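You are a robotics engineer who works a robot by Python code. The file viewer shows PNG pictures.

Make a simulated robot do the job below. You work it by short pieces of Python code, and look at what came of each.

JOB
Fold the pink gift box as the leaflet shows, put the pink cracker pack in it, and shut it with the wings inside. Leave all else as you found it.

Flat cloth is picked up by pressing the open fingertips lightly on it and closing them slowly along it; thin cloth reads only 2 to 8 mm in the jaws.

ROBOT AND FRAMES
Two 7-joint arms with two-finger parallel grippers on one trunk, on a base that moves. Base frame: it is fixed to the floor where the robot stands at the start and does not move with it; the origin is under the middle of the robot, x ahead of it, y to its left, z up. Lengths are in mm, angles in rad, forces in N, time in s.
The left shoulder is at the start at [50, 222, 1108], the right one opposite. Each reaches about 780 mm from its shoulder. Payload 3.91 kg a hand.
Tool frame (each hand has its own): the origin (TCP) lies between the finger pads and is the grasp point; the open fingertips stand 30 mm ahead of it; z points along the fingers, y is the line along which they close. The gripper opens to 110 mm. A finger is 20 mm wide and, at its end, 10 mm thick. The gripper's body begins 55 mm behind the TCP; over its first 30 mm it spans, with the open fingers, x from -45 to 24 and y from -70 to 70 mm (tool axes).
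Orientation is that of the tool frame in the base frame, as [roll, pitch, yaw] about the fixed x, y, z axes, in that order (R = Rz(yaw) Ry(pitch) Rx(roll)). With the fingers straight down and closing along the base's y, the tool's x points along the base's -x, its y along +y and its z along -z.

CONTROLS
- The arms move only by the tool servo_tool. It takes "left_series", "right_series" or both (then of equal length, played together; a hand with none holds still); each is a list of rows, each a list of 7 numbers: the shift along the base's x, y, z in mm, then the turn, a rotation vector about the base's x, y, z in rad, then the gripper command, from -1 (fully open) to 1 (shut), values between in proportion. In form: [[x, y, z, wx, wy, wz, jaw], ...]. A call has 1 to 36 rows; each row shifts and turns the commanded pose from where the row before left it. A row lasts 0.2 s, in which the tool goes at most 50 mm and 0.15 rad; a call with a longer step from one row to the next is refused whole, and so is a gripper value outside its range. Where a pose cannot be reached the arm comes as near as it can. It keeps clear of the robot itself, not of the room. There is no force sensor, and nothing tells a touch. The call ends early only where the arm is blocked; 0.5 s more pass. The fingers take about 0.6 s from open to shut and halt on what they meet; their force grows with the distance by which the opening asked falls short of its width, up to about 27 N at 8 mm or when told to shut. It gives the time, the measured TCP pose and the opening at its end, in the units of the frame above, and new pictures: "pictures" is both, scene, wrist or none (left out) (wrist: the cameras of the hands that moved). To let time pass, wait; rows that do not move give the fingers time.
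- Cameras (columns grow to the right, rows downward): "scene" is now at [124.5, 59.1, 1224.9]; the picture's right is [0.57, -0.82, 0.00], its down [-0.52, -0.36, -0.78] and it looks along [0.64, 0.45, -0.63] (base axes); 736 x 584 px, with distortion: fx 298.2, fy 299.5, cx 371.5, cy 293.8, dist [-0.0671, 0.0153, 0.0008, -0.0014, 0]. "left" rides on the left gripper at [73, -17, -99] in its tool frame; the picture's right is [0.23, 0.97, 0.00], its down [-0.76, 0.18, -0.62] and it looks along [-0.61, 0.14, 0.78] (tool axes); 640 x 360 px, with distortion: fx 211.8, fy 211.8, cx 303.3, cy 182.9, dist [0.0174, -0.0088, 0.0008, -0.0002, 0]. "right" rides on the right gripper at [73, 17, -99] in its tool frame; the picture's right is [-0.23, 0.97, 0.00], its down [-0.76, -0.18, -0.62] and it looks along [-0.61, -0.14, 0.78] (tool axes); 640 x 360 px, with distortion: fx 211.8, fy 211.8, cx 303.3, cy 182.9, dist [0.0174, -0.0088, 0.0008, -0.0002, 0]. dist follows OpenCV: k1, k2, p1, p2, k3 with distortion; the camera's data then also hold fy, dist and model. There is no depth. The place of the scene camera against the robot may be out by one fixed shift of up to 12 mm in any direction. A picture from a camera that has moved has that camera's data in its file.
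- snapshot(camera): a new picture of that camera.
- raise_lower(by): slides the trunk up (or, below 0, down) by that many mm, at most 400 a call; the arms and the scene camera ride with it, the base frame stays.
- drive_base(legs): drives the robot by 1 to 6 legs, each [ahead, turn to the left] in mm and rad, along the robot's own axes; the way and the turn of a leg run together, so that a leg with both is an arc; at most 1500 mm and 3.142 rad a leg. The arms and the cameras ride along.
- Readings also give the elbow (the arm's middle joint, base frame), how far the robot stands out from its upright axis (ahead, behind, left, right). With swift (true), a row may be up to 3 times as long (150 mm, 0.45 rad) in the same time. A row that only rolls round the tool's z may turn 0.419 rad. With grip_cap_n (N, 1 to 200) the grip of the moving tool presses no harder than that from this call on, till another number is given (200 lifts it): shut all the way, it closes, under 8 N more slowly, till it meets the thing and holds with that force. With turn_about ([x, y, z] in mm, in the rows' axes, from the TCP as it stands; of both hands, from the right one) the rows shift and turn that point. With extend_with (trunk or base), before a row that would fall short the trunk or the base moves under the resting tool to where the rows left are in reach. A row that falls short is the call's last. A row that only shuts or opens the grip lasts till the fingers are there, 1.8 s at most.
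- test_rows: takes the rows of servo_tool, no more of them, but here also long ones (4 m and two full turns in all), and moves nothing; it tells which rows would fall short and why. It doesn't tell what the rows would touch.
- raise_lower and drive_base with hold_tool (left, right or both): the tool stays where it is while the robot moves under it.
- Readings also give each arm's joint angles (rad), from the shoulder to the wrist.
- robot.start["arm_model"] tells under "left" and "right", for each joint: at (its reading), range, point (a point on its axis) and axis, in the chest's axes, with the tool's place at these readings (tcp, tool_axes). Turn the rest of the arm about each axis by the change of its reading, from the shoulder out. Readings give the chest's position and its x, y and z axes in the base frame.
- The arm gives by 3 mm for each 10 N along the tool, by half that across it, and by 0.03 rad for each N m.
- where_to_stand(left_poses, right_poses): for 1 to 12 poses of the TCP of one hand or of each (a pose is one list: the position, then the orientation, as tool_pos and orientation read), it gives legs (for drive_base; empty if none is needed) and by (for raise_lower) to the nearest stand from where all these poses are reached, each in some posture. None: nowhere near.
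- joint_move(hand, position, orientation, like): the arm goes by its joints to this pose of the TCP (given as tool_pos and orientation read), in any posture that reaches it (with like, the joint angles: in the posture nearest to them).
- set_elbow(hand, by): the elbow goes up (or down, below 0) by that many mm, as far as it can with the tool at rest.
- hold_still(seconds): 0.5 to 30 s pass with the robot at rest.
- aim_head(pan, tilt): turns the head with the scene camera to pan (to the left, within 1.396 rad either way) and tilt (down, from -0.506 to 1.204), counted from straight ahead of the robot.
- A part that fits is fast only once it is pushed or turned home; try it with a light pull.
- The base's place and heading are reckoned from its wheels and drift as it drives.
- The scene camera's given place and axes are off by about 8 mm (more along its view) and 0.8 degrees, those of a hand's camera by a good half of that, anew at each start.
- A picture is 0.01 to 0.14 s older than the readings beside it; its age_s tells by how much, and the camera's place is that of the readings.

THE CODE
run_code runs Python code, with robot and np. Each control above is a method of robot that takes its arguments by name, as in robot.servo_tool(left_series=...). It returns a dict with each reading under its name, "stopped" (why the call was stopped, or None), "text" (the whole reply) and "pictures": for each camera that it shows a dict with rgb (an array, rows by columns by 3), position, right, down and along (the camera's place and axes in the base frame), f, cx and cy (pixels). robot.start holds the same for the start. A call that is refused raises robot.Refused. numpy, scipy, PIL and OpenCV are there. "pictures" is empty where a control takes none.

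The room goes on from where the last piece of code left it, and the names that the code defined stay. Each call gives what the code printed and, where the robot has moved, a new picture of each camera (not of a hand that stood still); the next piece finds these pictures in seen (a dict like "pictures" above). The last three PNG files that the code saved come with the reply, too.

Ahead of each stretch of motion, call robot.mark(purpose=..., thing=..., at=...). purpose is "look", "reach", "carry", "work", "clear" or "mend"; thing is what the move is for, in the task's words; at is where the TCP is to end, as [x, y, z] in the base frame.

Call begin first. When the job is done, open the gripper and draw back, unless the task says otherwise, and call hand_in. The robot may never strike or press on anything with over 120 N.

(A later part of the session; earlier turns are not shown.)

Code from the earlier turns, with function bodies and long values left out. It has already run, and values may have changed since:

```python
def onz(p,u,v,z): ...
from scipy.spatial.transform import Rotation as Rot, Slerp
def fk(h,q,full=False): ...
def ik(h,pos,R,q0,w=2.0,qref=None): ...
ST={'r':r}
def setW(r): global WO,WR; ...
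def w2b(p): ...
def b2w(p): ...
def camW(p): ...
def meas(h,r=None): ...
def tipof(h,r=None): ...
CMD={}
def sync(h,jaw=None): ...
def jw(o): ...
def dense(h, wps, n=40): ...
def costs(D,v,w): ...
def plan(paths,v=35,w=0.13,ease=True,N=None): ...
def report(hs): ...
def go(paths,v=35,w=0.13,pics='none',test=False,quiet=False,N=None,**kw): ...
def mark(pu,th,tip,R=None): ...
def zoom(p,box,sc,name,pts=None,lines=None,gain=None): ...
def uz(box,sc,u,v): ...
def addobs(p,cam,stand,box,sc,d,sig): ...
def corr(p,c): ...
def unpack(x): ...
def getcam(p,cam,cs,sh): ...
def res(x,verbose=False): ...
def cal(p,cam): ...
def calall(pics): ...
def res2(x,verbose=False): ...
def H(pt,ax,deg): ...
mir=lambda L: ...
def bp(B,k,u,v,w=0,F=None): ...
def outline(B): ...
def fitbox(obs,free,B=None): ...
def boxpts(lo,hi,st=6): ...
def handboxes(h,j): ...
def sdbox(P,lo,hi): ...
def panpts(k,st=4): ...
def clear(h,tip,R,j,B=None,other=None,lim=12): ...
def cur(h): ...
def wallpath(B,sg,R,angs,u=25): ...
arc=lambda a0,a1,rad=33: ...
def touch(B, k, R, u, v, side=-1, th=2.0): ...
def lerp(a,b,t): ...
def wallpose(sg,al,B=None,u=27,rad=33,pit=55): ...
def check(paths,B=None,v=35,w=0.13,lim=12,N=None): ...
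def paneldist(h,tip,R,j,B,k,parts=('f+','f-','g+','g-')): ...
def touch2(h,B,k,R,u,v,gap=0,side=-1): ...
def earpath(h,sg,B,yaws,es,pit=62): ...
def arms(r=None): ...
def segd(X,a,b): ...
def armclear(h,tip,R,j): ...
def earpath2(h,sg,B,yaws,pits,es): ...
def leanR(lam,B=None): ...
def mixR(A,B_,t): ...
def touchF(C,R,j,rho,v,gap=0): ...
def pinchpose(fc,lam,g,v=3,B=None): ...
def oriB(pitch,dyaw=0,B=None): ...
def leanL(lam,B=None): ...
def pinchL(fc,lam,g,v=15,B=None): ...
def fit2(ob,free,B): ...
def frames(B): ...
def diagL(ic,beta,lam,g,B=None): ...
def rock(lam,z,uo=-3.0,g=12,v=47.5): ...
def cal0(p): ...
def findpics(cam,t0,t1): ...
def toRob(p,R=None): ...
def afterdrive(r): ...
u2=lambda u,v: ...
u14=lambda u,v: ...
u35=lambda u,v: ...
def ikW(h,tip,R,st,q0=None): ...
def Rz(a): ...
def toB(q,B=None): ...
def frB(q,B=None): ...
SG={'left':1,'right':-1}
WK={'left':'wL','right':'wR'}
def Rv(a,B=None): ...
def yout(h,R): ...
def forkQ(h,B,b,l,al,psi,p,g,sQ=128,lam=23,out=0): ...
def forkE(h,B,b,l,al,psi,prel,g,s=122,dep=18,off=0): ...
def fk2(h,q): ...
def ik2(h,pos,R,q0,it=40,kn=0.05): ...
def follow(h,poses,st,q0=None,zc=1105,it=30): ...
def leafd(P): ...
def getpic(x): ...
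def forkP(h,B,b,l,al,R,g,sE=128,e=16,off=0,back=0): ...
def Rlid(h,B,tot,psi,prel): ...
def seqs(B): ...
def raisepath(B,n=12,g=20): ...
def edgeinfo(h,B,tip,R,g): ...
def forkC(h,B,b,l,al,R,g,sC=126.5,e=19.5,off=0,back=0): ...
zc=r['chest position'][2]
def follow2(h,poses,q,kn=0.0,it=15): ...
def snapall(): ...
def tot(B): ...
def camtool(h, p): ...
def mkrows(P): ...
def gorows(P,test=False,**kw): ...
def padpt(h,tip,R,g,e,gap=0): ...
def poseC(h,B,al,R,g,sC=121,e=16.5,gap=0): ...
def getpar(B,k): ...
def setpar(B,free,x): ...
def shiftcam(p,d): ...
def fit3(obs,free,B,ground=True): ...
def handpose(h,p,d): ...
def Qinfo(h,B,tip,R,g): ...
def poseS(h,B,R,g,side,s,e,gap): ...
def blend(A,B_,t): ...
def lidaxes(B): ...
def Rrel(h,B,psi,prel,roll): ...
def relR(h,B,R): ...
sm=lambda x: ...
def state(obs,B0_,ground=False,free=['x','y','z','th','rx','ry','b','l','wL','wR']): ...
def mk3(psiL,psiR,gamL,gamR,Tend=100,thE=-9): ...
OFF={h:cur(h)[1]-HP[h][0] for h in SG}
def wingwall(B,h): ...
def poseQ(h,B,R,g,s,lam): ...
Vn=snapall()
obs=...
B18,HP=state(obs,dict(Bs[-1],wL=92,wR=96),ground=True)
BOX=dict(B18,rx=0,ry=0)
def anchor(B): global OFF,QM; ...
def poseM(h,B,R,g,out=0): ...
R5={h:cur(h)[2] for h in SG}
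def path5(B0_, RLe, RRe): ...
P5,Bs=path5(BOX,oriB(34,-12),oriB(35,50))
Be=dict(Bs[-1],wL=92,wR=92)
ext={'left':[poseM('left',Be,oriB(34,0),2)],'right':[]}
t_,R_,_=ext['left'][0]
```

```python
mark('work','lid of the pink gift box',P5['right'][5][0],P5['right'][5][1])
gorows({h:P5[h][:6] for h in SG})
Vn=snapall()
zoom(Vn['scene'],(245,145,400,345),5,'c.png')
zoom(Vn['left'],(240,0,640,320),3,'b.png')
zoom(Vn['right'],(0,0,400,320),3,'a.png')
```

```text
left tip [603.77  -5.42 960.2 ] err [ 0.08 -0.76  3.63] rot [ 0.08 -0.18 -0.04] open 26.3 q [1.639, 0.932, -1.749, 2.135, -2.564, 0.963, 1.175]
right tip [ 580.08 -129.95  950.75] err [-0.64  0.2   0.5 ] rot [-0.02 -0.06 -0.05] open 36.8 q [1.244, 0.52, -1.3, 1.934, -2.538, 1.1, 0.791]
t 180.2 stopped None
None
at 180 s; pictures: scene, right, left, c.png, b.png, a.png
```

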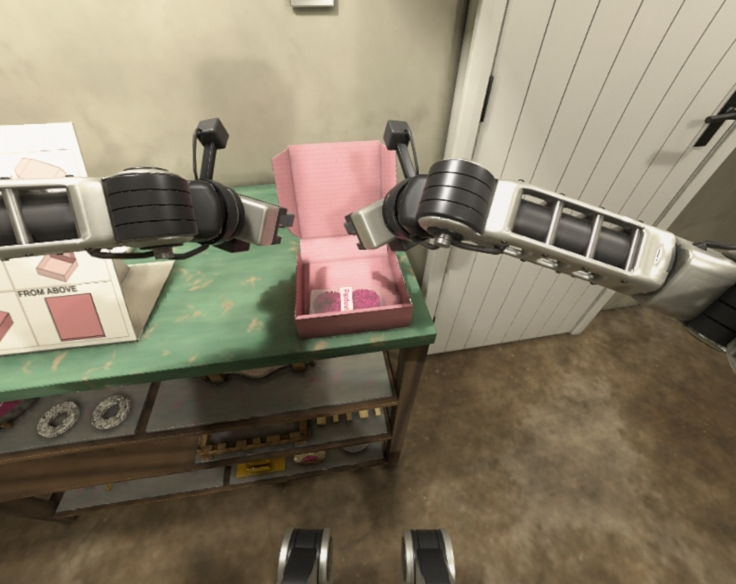

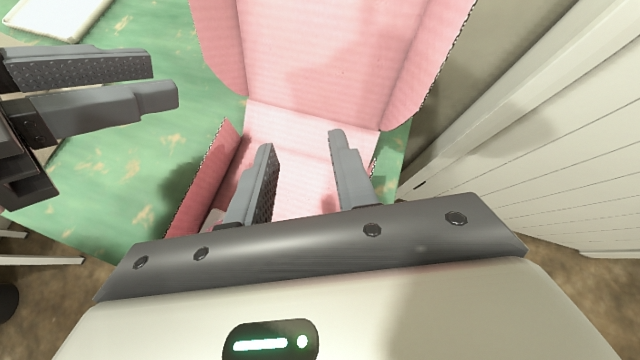

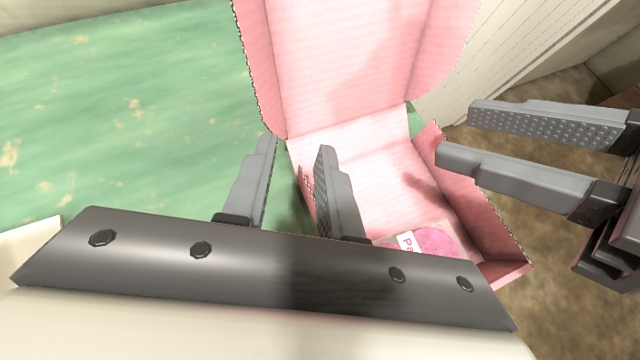

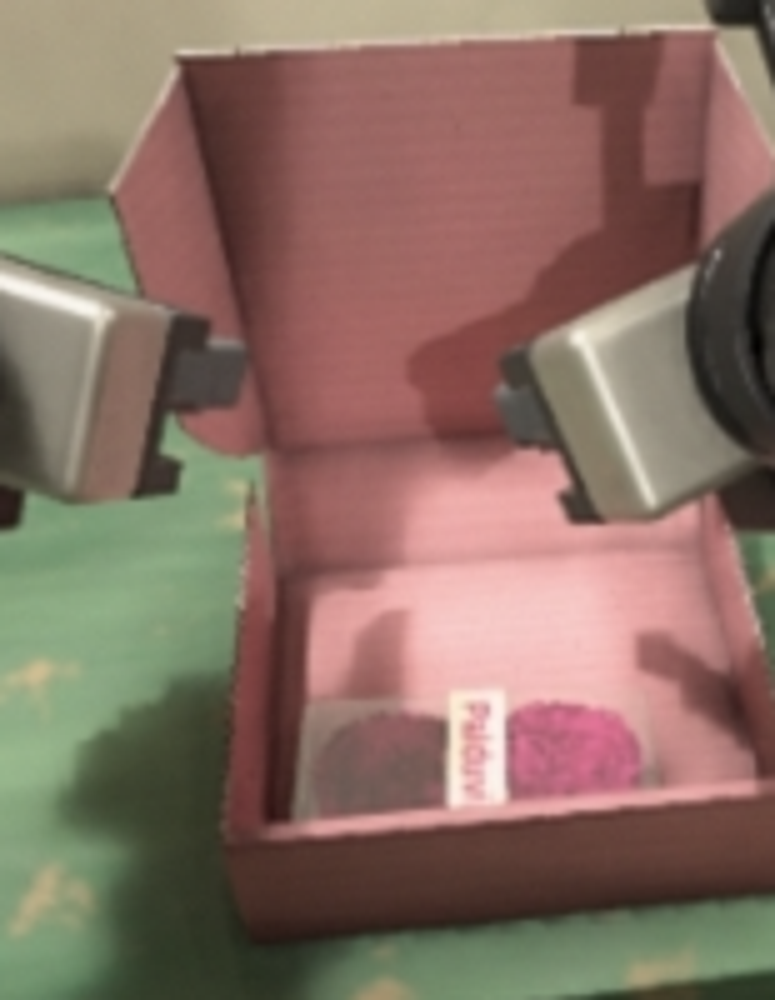

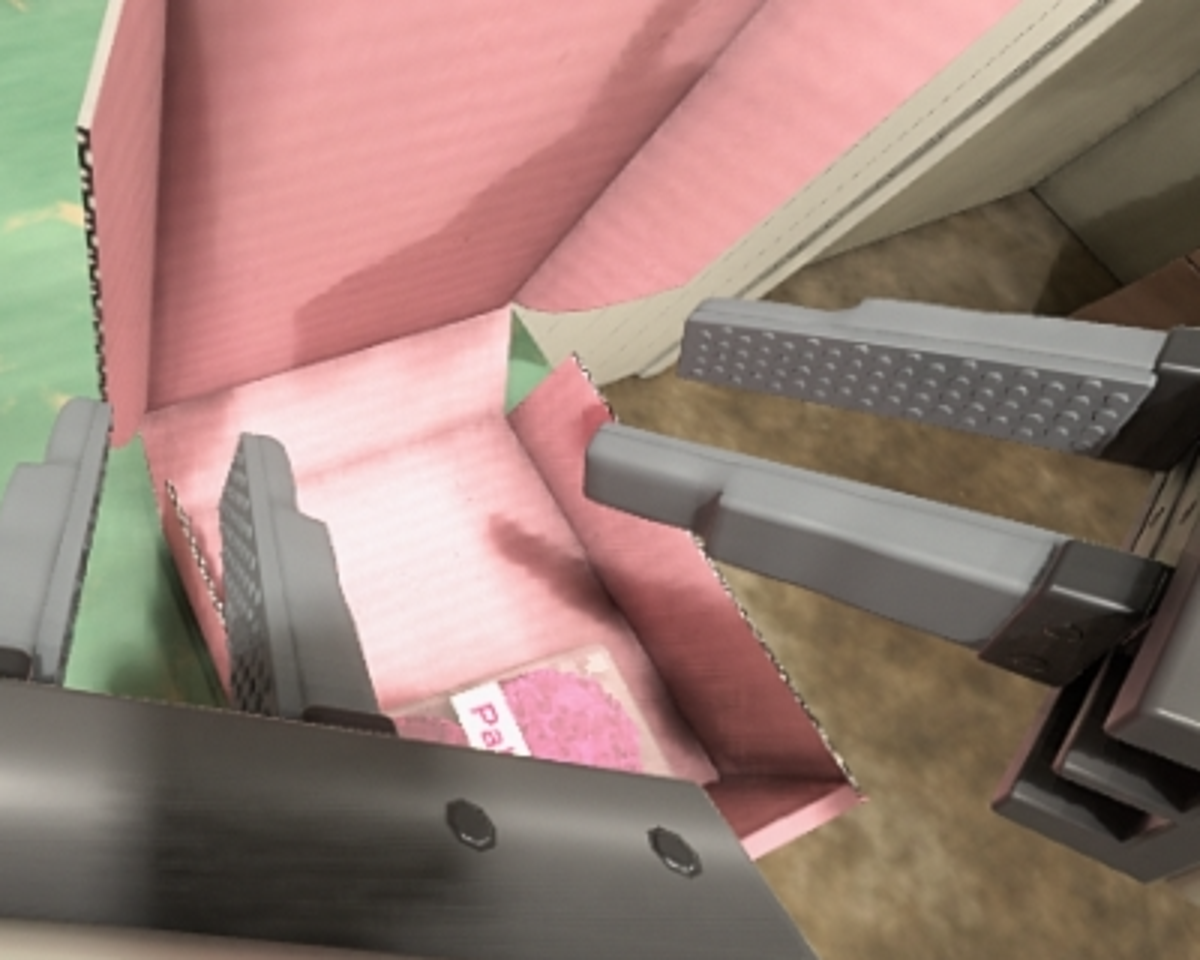

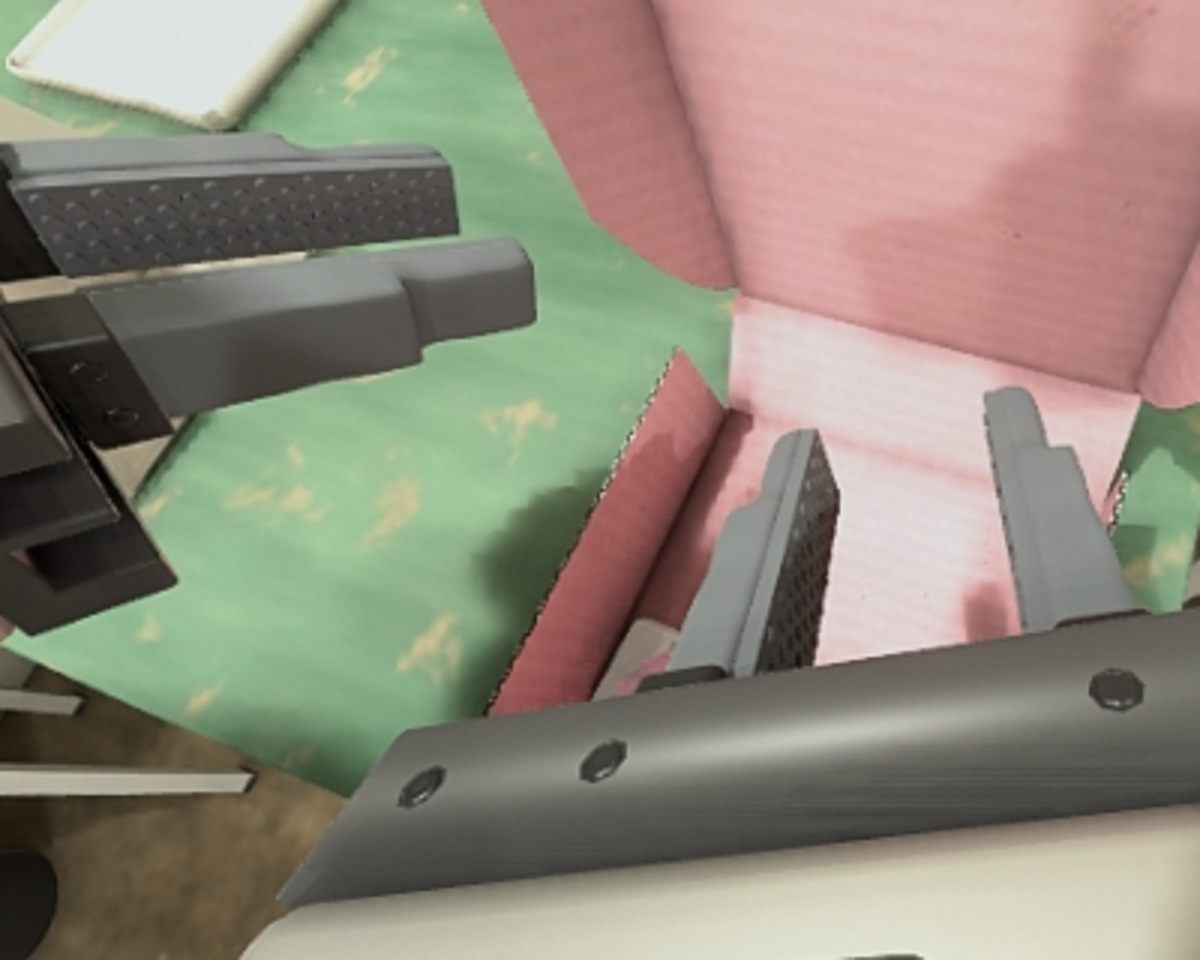

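```python
Vn=snapall()
zoom(Vn['scene'],(255,120,445,350),4.6,'c.png')
zoom(Vn['left'],(200,0,600,320),3,'b.png')
zoom(Vn['right'],(140,0,520,270),3,'a.png')
```

```text
None
at 180 s; pictures: c.png, b.png, a.png
```

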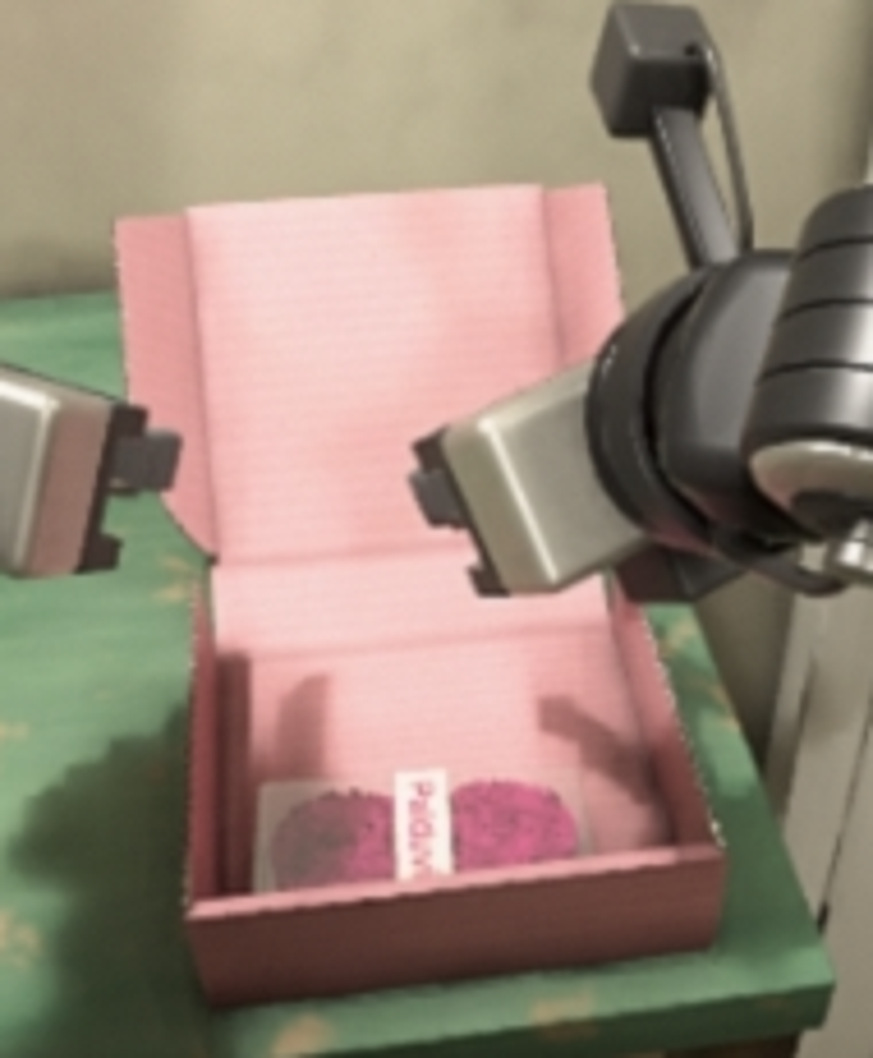

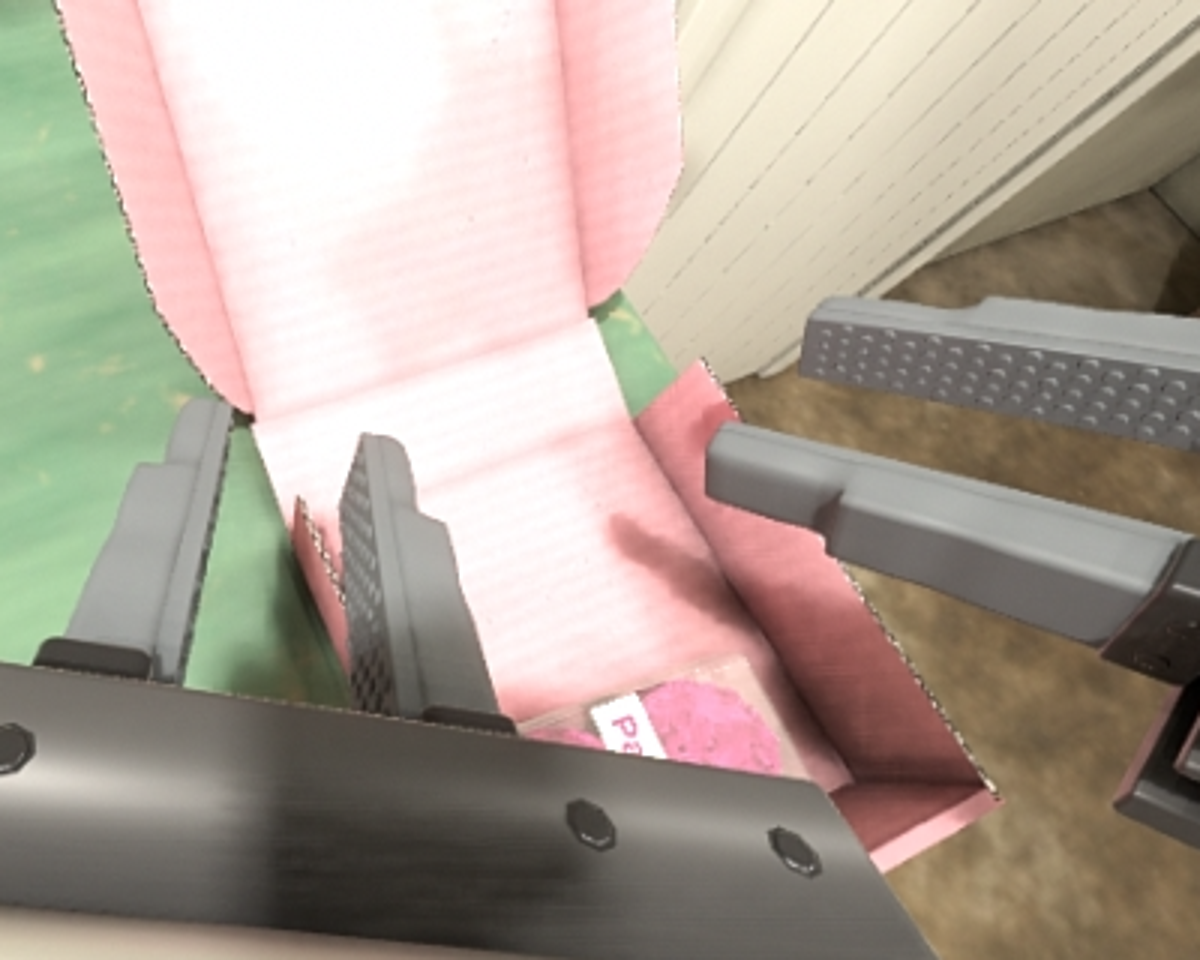

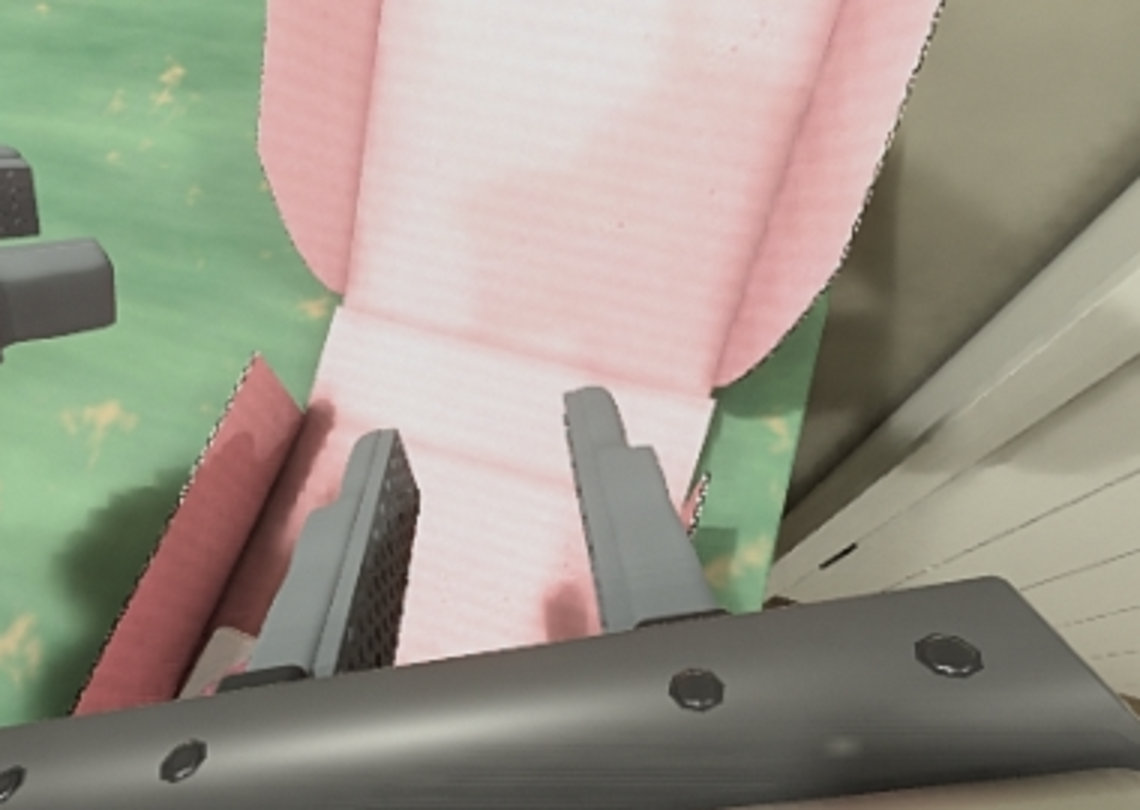

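```python
obs=[('scene',Vn['scene'],(255,120),4.6,{'lBL':(188,208),'lBR':(543,184),'wL':(115,219),'wR':(605,182),'fTL':(187,918),'fTR':(723,853),'cL':(213,1005),'cR':(713,944),'bTL':(211,566)}),
     ('left',Vn['left'],(200,0),3,{'wR2':(683,168),'wL2':(156,308),'bBR':(634,417),'fTR':(1000,800),'bTR':(594,317),'bTL':(251,425),'sRB':(701,358),'sLB':(299,496)}),
     ('right',Vn['right'],(140,0),3,{'wL2':(258,147),'sLB':(256,352),'bBL':(305,412),'bTL':(337,305),'bTR':(715,398),'sRB':(708,473)})]
B19,HP=state(obs,dict(BOX,o=np.array([455,-100,842.3]),th=-2,b=28,l=25,wL=50,wR=55),ground=True)
zoom(Vn['scene'],(255,120,445,350),4.6,'c.png',lines=outline(B19))
for u,v in [(260,784),(590,778)]:
    print(np.round(toB(onz(Vn['scene'],255+u/4.6,120+v/4.6,843.3+29),B19),1))
```

```text
{'x': '448.6±1.1', 'y': '-101.9±1.0', 'z': '842.3±0.6', 'th': '-0.3±0.2', 'rx': '-0.1±0.3', 'ry': '-0.2±0.3', 'b': '14.5±1.5', 'l': '23.2±1.6', 'wL': '45.7±1.7', 'wR': '57.1±2.5'} rms 0.50
{'left': [0.2, 0.2, -0.7], 'right': [0.3, -0.1, 1.5], 'scene': [-0.2, -0.1, 0.6]}
left [ 0.5 -0.5  3. ] {-10: [49.8, -89.9, -33.8], 0: [61.6, -93.1, -39.1], 10: [73.3, -96.4, -44.4]} {'s': 27.0, 'lam': 105.9, 'w': 68.7} [ 21.7 -15.8  27.9]
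right [-0.2  0.2  2.1] {-10: [46.8, -80.2, -90.7], 0: [58.2, -83.2, -95.4], 10: [69.7, -86.2, -100.1]} {'s': 6.2, 'lam': 88.3, 'w': 104.6} [ 18.7 -15.1 -25.1]
{'cL': [449.0, -17.0, 842.0], 'cR': [448.0, -187.0, 842.0], 'bBL': [621.0, -18.0, 843.0], 'bBR': [620.0, -187.0, 843.0]} lid 38.0
[70.  63.2 30. ]
[ 55.7 -51.1  30. ]
at 180 s; pictures: c.png
```

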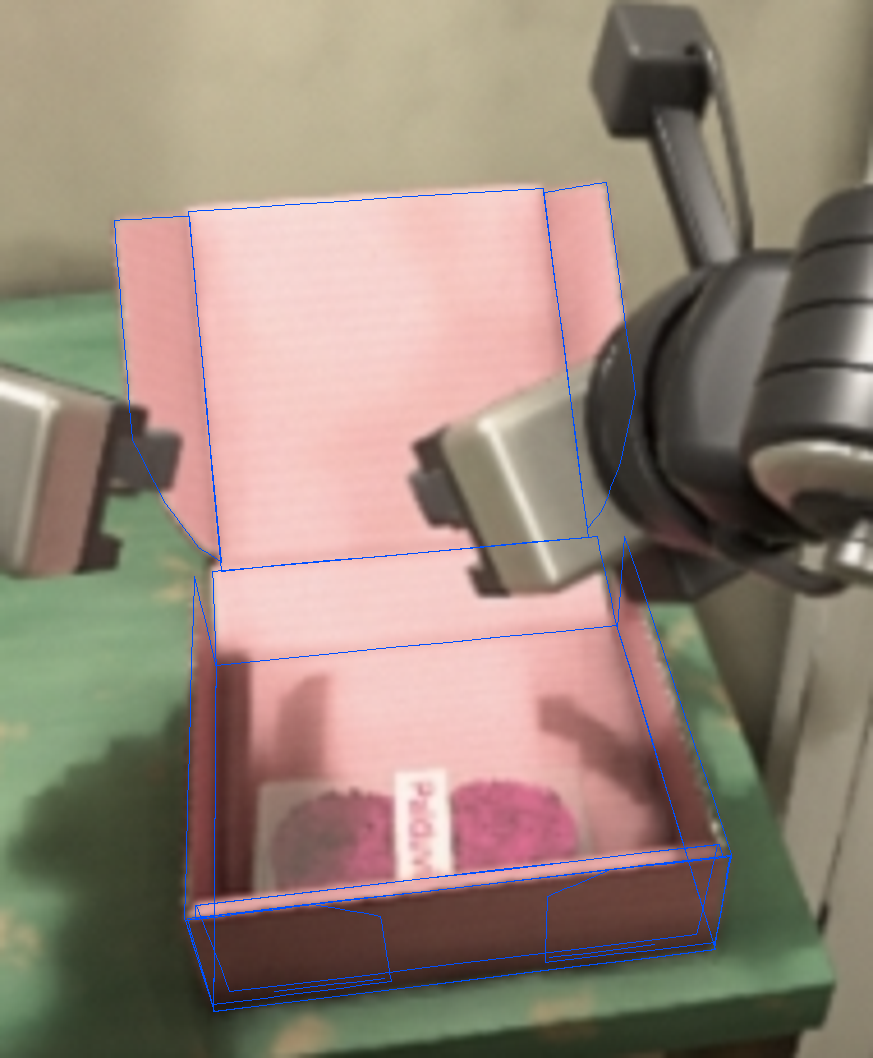

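```python
BOX=dict(B19,rx=0,ry=0,o=np.r_[B19['o'][:2],842.3])
def pinch(h,B,s,d,gam,g=None,back=0):
    R=Rrel(h,B,90-B[WK[h]],gam,0)
    return (bp(B,WK[h],222+s,SG[h]*(80.5+d),0)-back*R[:,2],R,1.0 if g is None else jw(g))
def keys(gA=12,gL=88,gR=75,TB=(54,46),dx=(25,35),thE=-5,end=(86,72)):
    B0_=BOX; K=[]
    def Bx(b,l,k=0,**kw): return dict(B0_,b=b,l=l,o=B0_['o']+np.r_[dx,0]*k,th=B0_['th']+(thE-B0_['th'])*k,**kw)
    BB=Bx(*TB)
    Lh=pinch('left',BB,132,22,gL,26,back=38)
    L0=cur('left')[1:]; Lm=(0.5*(L0[0]+Lh[0])+[-40,20,10],mixR(L0[1],Lh[1],0.5),jw(26))
    K.append(('preA',B0_,Lm,pinch('right',B0_,66,19,gA,26,back=32)))
    K.append(('A',B0_,Lm,pinch('right',B0_,66,19,gA)))
    for b,l in ((32,28),(45,36),TB): K.append(('B%d'%(b+l),Bx(b,l),Lm,pinch('right',Bx(b,l),66,19,gA)))
    K.append(('preL',BB,Lh,K[-1][3])); Lg=pinch('left',BB,132,22,gL); K.append(('L',BB,Lg,K[-1][3]))
    K.append(('Rmid',BB,Lg,pinch('right',BB,100,23,(gA+gR)/2,22))); K.append(('R',BB,Lg,pinch('right',BB,130,21,gR)))
    for n,B in (('a70',Bx(*TB,wL=70,wR=75)),('a94',Bx(*TB,wL=94,wR=94)),('120',Bx(62,58,0.4,wL=94,wR=94)),('140',Bx(74,66,0.9,wL=94,wR=94)),('end',Bx(*end,1,wL=92,wR=92))):
        K.append((n,B,pinch('left',B,132,22,gL),pinch('right',B,130,21,gR)))
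    Be=dict(K[-1][1],wL=90,wR=88); Lg=pinch('left',Be,132,22,gL)
    Rw=pinch('right',Be,130,21,gR,14,back=45); K.append(('Rout',Be,Lg,Rw))
    Rt=oriB(40,40,Be); K.append(('Rup',Be,Lg,(bp(Be,'l',405,-70,-22),mixR(Rw[1],Rt,0.6),1.0))); Ro=(bp(Be,'l',360,-45,-10),Rt,1.0); K.append(('Rtop',Be,Lg,Ro))
    K.append(('Lout',Be,pinch('left',Be,132,22,gL,14,back=45),Ro))
    return K
def evalkeys(K,show=True):
    out={}
    for i,h in enumerate(('left','right')):
        ps_=[]; idx=[]; t0_,R0_=cur(h)[1:3]
        for k in K:
            t1,R1=k[2+i][:2]; n=int(max(1,np.linalg.norm(t1-t0_)/40,np.linalg.norm(Rot.from_matrix(R1@R0_.T).as_rotvec())/0.25))
            ps_+=[(t0_+(t1-t0_)*(j+1)/n,mixR(R0_,R1,(j+1)/n)) for j in range(n)]; idx.append(len(ps_)-1); t0_,R0_=t1,R1
        f=follow2(h,ps_,np.array(ST['r'][h+'_joint angles']),0.0,it=10); out[h]=[f[j] for j in idx]
    if show:
        for k,a,b_ in zip(K,out['left'],out['right']):
            hh=[v for kk,v in clear('right',*k[3],k[1],('left',*k[2]),80).items() if 'hand' in kk]
            print(k[0].ljust(5),np.round(a[0],2),'%.0f'%a[1],leafd(a[2]),np.round(b_[0],2),'%.0f'%b_[1],min(hh) if hh else '')
    rows=mkrows({'left':[k[2] for k in K],'right':[k[3] for k in K]})
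    print(robot.test_rows(**{h+'_series':rows[h][0].tolist() for h in rows})['text'][:900])
K=keys(); evalkeys(K)
```

```text
preA  [ 1.97  0.87 -1.73  2.01 -1.75  1.22  0.69] 0 233 [ 1.44  0.2  -1.14  0.62 -1.48  1.22 -0.1 ] 0 
A     [ 1.97  0.87 -1.73  2.01 -1.75  1.22  0.69] 0 233 [ 1.43  0.09 -1.14  0.45 -1.48  1.18 -0.19] 0 
B60   [ 1.97  0.87 -1.73  2.01 -1.75  1.22  0.69] 0 233 [ 1.26  0.49 -1.19  1.28 -1.72  0.79  0.12] 0 
B81   [ 1.97  0.87 -1.73  2.01 -1.75  1.22  0.69] 0 233 [ 1.09  0.66 -1.18  1.63 -2.2   0.45  0.36] 0 
B100  [ 1.97  0.87 -1.73  2.01 -1.75  1.22  0.69] 0 233 [ 0.75  0.66 -0.95  1.74 -2.75  0.23  0.47] 0 
preL  [ 2.01  0.47 -1.74  1.33 -1.36  1.57  0.22] 0 230 [ 0.75  0.66 -0.95  1.74 -2.75  0.23  0.47] 0 
L     [ 1.95  0.48 -1.77  1.35 -1.4   1.5   0.24] 0 212 [ 0.75  0.66 -0.95  1.74 -2.75  0.23  0.47] 0 
Rmid  [ 1.95  0.48 -1.77  1.35 -1.4   1.5   0.24] 0 212 [ 1.32  0.68 -1.25  1.79 -2.15  0.89  0.4 ] 0 
R     [ 1.95  0.48 -1.77  1.35 -1.4   1.5   0.24] 0 212 [ 1.64  0.37 -1.33  1.34 -1.75  1.47  0.23] 0 
a70   [ 1.97  0.45 -1.79  1.37 -1.39  1.49  0.69] 0 218 [ 1.66  0.34 -1.36  1.38 -1.82  1.5   0.6 ] 0 35.3
a94   [ 1.98  0.42 -1.81  1.35 -1.38  1.49  1.12] 0 225 [ 1.67  0.28 -1.37  1.37 -1.88  1.56  0.97] 0 11.5
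120   [ 2.07  0.58 -1.93  1.9  -1.76  1.29  1.54] 0 248 [ 1.61  0.43 -1.49  1.88 -2.27  1.48  1.41] 0 11.5
140   [ 2.04  0.64 -2.11  2.27 -2.37  1.33  1.99] 0 251 [ 1.51  0.39 -1.71  2.11 -2.83  1.61  1.77] 0 11.5
end   [ 1.9   0.45 -2.39  2.38 -2.86  1.65  2.37] 19 226 [ 1.8   0.02 -2.38  2.11 -2.86  1.79  2.47] 39 16.2
Rout  [ 1.95  0.41 -2.44  2.38 -2.86  1.63  2.4 ] 9 234 [ 1.86 -0.08 -2.42  2.25 -2.86  1.92  2.55] 2 24.3
Rup   [ 1.97  0.39 -2.46  2.38 -2.86  1.63  2.43] 5 238 [ 2.36  0.26 -2.42  2.38 -2.84  0.96  2.29] 0 
Rtop  [ 1.98  0.38 -2.47  2.38 -2.86  1.62  2.44] 2 240 [ 2.35  0.24 -2.5   2.07 -2.83  0.32  2.14] 0 
Lout  [ 1.98  0.35 -2.42  2.51 -2.81  1.78  2.48] 6 242 [ 2.35  0.24 -2.5   2.07 -2.83  0.32  2.14] 0 
left hand would fall short: row 18 (row 18: joint 4 at its end (1 is at the shoulder); short by 5.0 mm and 0.0 rad; the last pose is in reach with the trunk moved by 50.0 mm; with extend_with the robot looks for a place from which the rows are in reach)
at 180 s; pictures: scene
```

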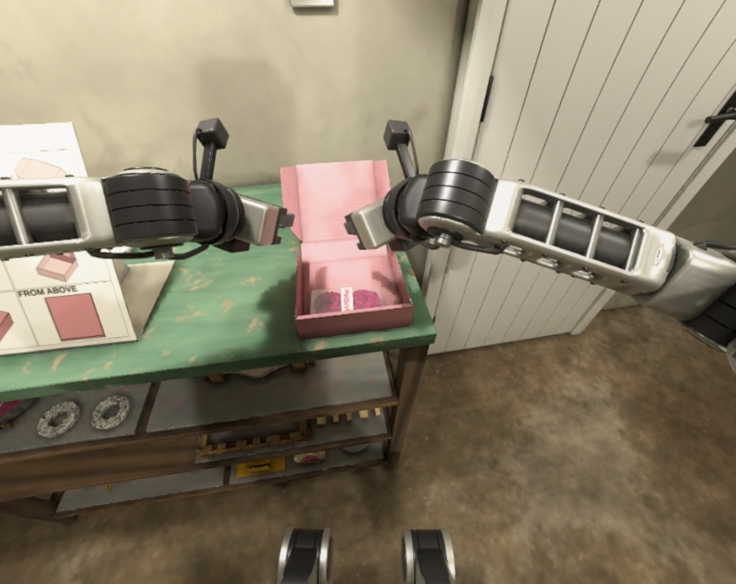

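```python
def margins(K,zc_):
    global zc
    old=zc; zc=zc_; res={}
    for i,h in enumerate(('left','right')):
        ps_=[]; idx=[]; t0_,R0_=cur(h)[1:3]; t0_=t0_+[0,0,zc_-old]
        for k in K:
            t1,R1=k[2+i][:2]; n=int(max(1,np.linalg.norm(t1-t0_)/50,np.linalg.norm(Rot.from_matrix(R1@R0_.T).as_rotvec())/0.3))
            ps_+=[(t0_+(t1-t0_)*(j+1)/n,mixR(R0_,R1,(j+1)/n)) for j in range(n)]; idx.append(len(ps_)-1); t0_,R0_=t1,R1
        f=follow2(h,ps_,np.array(ST['r'][h+'_joint angles']),0.0,it=8); res[h]=[f[j] for j in idx]
    zc=old
    s=''
    for h in res:
        Q=np.array([x[0] for x in res[h]]); s+=' | %s e%.0f j4 %.2f..%.2f j5 %.2f j6 %.2f j7 %.2f elbz %.0f'%(h[0],max(x[1] for x in res[h]),Q[:,3].min(),Q[:,3].max(),Q[:,4].min(),np.abs(Q[:,5]).max(),np.abs(Q[:,6]).max(),min(x[2][3][2] for x in res[h]))
    return s,res
for zc_ in (1104,1040,990):
    for kw in (dict(gL=95,gR=85,dx=(60,30),end=(85,70)),dict(gL=100,gR=90,dx=(60,30),end=(85,70)),dict(gL=95,gR=85,dx=(85,20),end=(85,70))):
        print(zc_,list(kw.values()),margins(keys(**kw),zc_)[0])
```

```text
1104 [95, 85, (60, 30), (85, 70)]  | l e0 j4 1.14..2.40 j5 -2.69 j6 1.69 j7 2.09 elbz 1178 | r e31 j4 0.45..2.21 j5 -2.86 j6 1.66 j7 1.98 elbz 933
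1104 [100, 90, (60, 30), (85, 70)]  | l e0 j4 0.99..2.37 j5 -2.56 j6 1.77 j7 2.01 elbz 1184 | r e3 j4 0.45..2.20 j5 -2.86 j6 1.68 j7 1.83 elbz 933
1104 [95, 85, (85, 20), (85, 70)]  | l e0 j4 1.14..2.30 j5 -2.67 j6 1.69 j7 2.05 elbz 1177 | r e35 j4 0.45..2.14 j5 -2.86 j6 1.63 j7 1.95 elbz 933
1040 [95, 85, (60, 30), (85, 70)]  | l e0 j4 0.96..2.42 j5 -2.49 j6 1.82 j7 1.96 elbz 1148 | r e0 j4 0.43..2.26 j5 -2.79 j6 1.69 j7 1.85 elbz 904
1040 [100, 90, (60, 30), (85, 70)]  | l e0 j4 0.78..2.37 j5 -2.36 j6 1.90 j7 1.87 elbz 1150 | r e0 j4 0.43..2.23 j5 -2.67 j6 1.76 j7 1.80 elbz 904
1040 [95, 85, (85, 20), (85, 70)]  | l e0 j4 0.96..2.32 j5 -2.48 j6 1.82 j7 1.93 elbz 1147 | r e0 j4 0.43..2.19 j5 -2.81 j6 1.69 j7 1.80 elbz 904
990 [95, 85, (60, 30), (85, 70)]  | l e0 j4 0.74..2.38 j5 -2.32 j6 1.92 j7 1.85 elbz 1117 | r e0 j4 0.25..2.26 j5 -2.64 j6 1.76 j7 1.81 elbz 884
990 [100, 90, (60, 30), (85, 70)]  | l e3 j4 0.47..2.32 j5 -2.19 j6 2.01 j7 1.75 elbz 1119 | r e0 j4 0.25..2.21 j5 -2.55 j6 1.83 j7 1.75 elbz 884
990 [95, 85, (85, 20), (85, 70)]  | l e0 j4 0.74..2.28 j5 -2.32 j6 1.92 j7 1.81 elbz 1117 | r e0 j4 0.25..2.19 j5 -2.66 j6 1.76 j7 1.75 elbz 884
at 180 s; pictures: none, as the robot has not moved
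```

```python
print(margins(keys(gL=100,gR=90,dx=(60,25),end=(82,73),thE=2),1104)[0])
gA=12
preA=pinch('right',BOX,66,19,gA,28,back=34); A_=pinch('right',BOX,66,19,gA,28)
t0_,R0_=cur('right')[1:3]
PA={'right':[(0.45*t0_+0.55*preA[0]+[0,-12,10],mixR(R0_,preA[1],0.65),jw(28)),preA]}
print(np.round(preA[0]),np.round(A_[0]),clear('right',*preA,BOX,None,25),clear('right',*A_,BOX,None,25))
check(PA,BOX,v=25,lim=15)
go({'right':PA['right']+[A_]},v=25,test=True)
```

```text
| l e0 j4 0.99..2.34 j5 -2.47 j6 1.77 j7 2.16 elbz 1191 | r e19 j4 0.45..2.21 j5 -2.86 j6 1.68 j7 1.72 elbz 933
[ 699. -212.  934.] [ 711. -194.  908.] {'f+:wR': 15.1, 'f-:wR': 16.7} {'f+:l': 21.3, 'f-:l': 21.9, 'f+:wR': 12.0, 'f-:wR': 14.0, 'g+:wR': 12.0, 'g-:wR': 14.0}
7 right [ 690. -208.  937.] {'f+:wR': 14.2}
9 every row is in reach
at 180 s; pictures: scene
```

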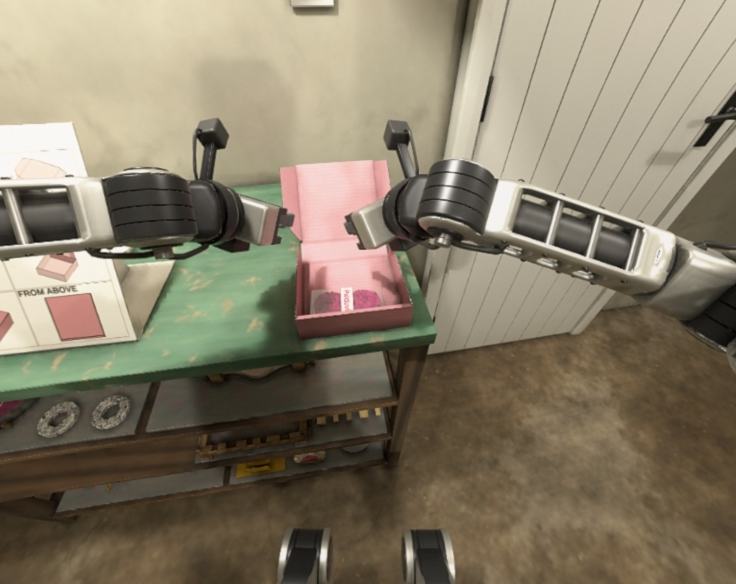

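```python
print(BOX)
print(cur('right')); print(cur('left'))
print(PA)
```

```text
{'o': array([ 448.65, -101.87,  842.3 ]), 'th': np.float64(-0.3272684663400683), 'sL': 89, 'sR': 89, 'eL': 90, 'eR': 90, 'f': 90, 't1': -8, 't2': -6, 'b': np.float64(14.534999832079997), 'l': np.float64(23.23066630378586), 'wL': np.float64(45.6889195610054), 'wR': np.float64(57.07453661837928), 'rx': 0, 'ry': 0, 'ps': 180}
('right', array([ 580.69, -130.12,  950.23]), array([[ 0.47,  0.43,  0.77],
       [ 0.33, -0.89,  0.3 ],
       [ 0.82,  0.11, -0.56]]), 0.32727272727272727)
('left', array([603.65,  -4.67, 956.51]), array([[ 0.43, -0.49,  0.76],
       [-0.34, -0.87, -0.36],
       [ 0.84, -0.11, -0.54]]), 0.5272727272727273)
{'right': [(array([ 645.96, -187.27,  951.32]), array([[ 0.76,  0.4 ,  0.5 ],
       [ 0.17, -0.88,  0.44],
       [ 0.62, -0.25, -0.74]]), 0.49090909090909096), (array([ 699.35, -212.21,  934.02]), array([[ 0.88,  0.33,  0.34],
       [ 0.11, -0.84,  0.53],
       [ 0.46, -0.43, -0.78]]), 0.49090909090909096)]}
at 180 s; pictures: none, as the robot has not moved
```

```python
check(PA,BOX,v=25,lim=8)
A_=pinch('right',BOX,66,19,12)
mark('mend','pink gift box: right wing of the lid',A_[0],A_[1])
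go(PA,v=25)
Vn=snapall()
zoom(Vn['right'],(0,0,640,360),2,'r.png',lines=outline(BOX))
zoom(Vn['left'],(0,0,640,360),2,'l.png',lines=outline(BOX))
zoom(Vn['scene'],(300,150,700,500),3,'s.png',lines=outline(BOX))
```

```text
right tip [ 700.12 -211.21  934.42] err [0.8  0.95 0.39] rot [ 0.14  0.15 -0.1 ] open 27.7 q [1.429, 0.194, -1.082, 0.63, -1.531, 1.244, -0.089]
t 182.6 stopped None
None
at 183 s; pictures: scene, right, r.png, l.png, s.png
```

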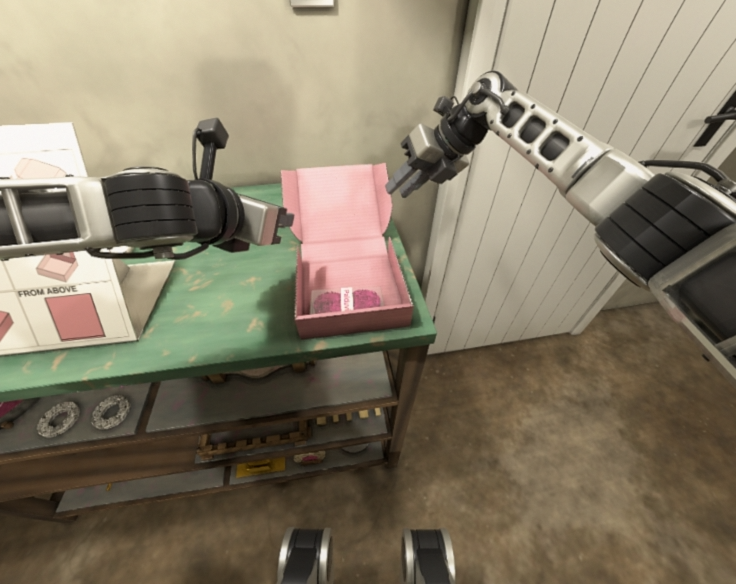

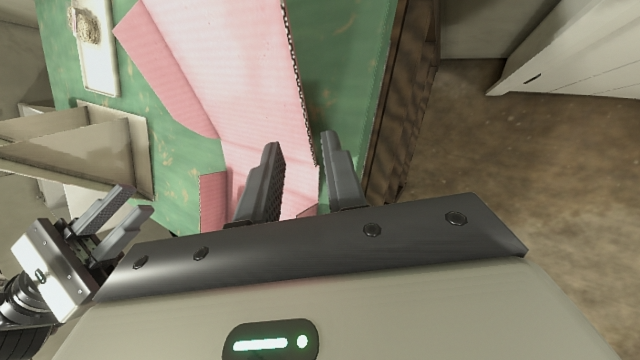

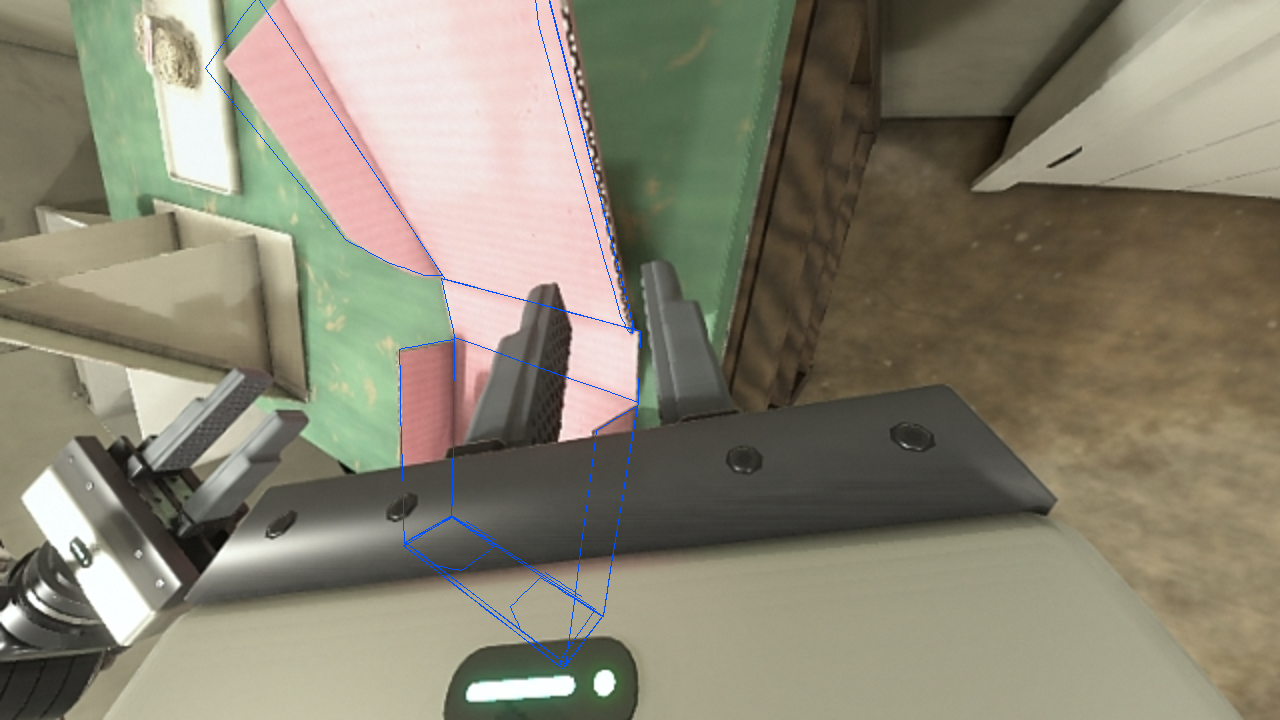

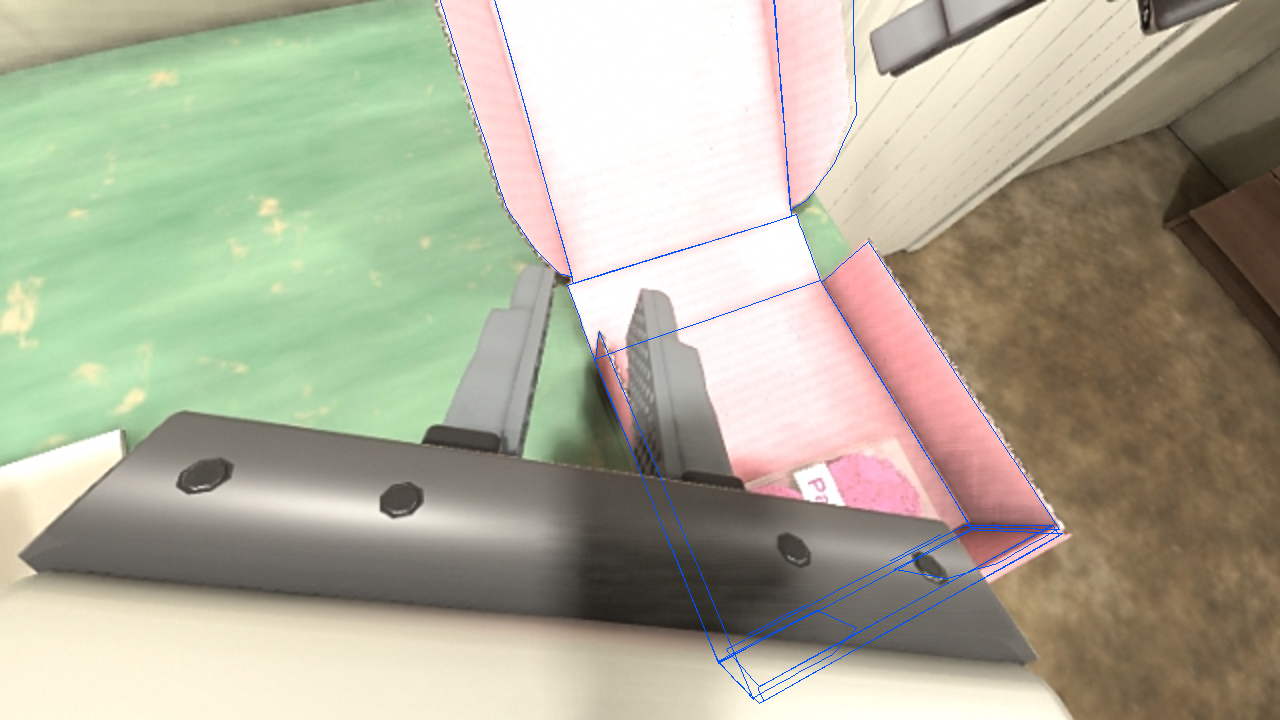

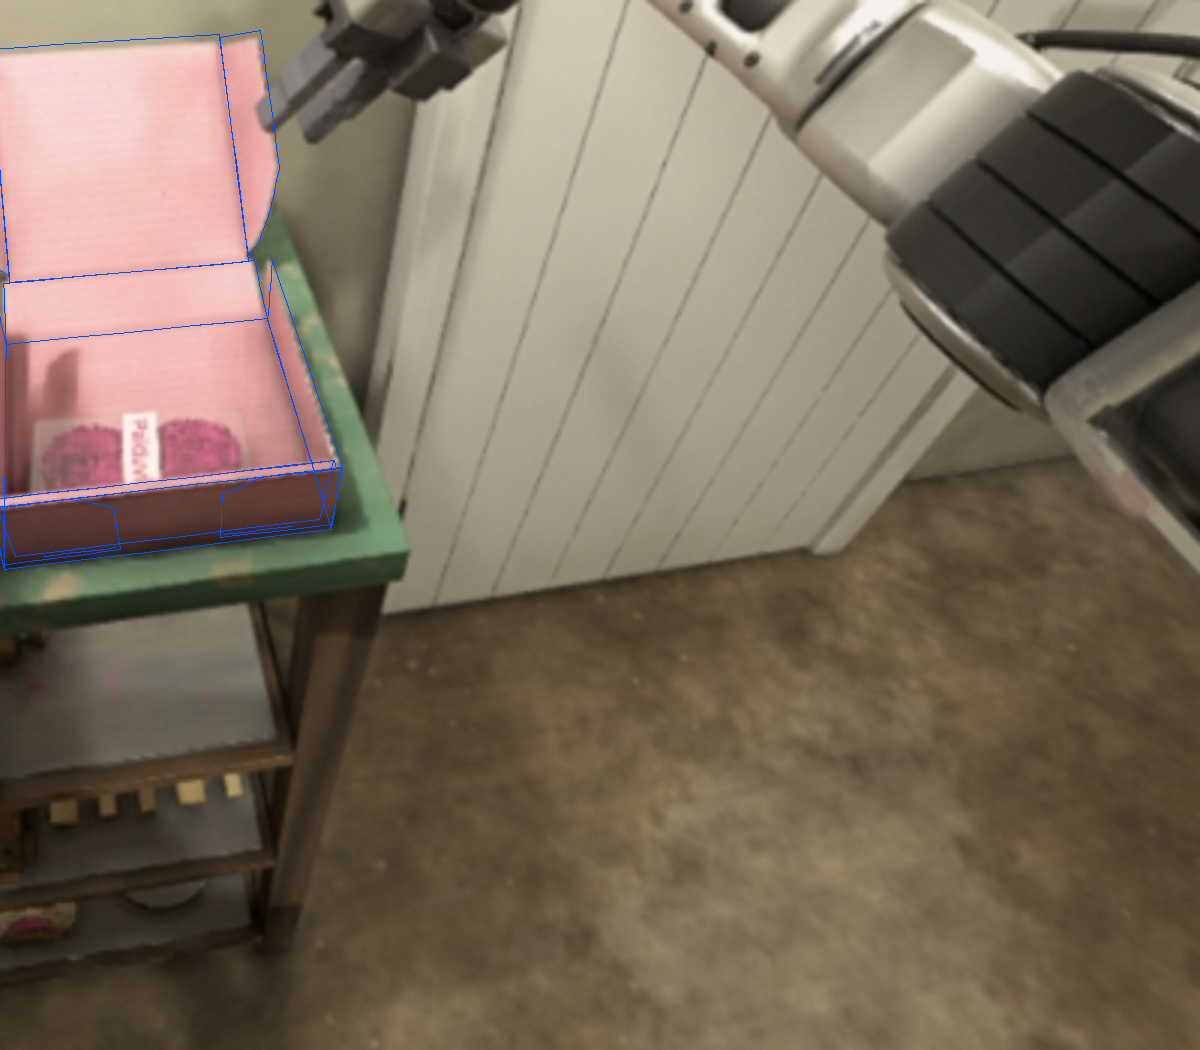

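```python
zoom(Vn['right'],(100,0,380,260),4,'r.png')
zoom(Vn['left'],(200,0,560,300),3.5,'l.png')
zoom(Vn['scene'],(265,150,435,350),6,'s.png')
```

```text
at 183 s; pictures: r.png, l.png, s.png
```

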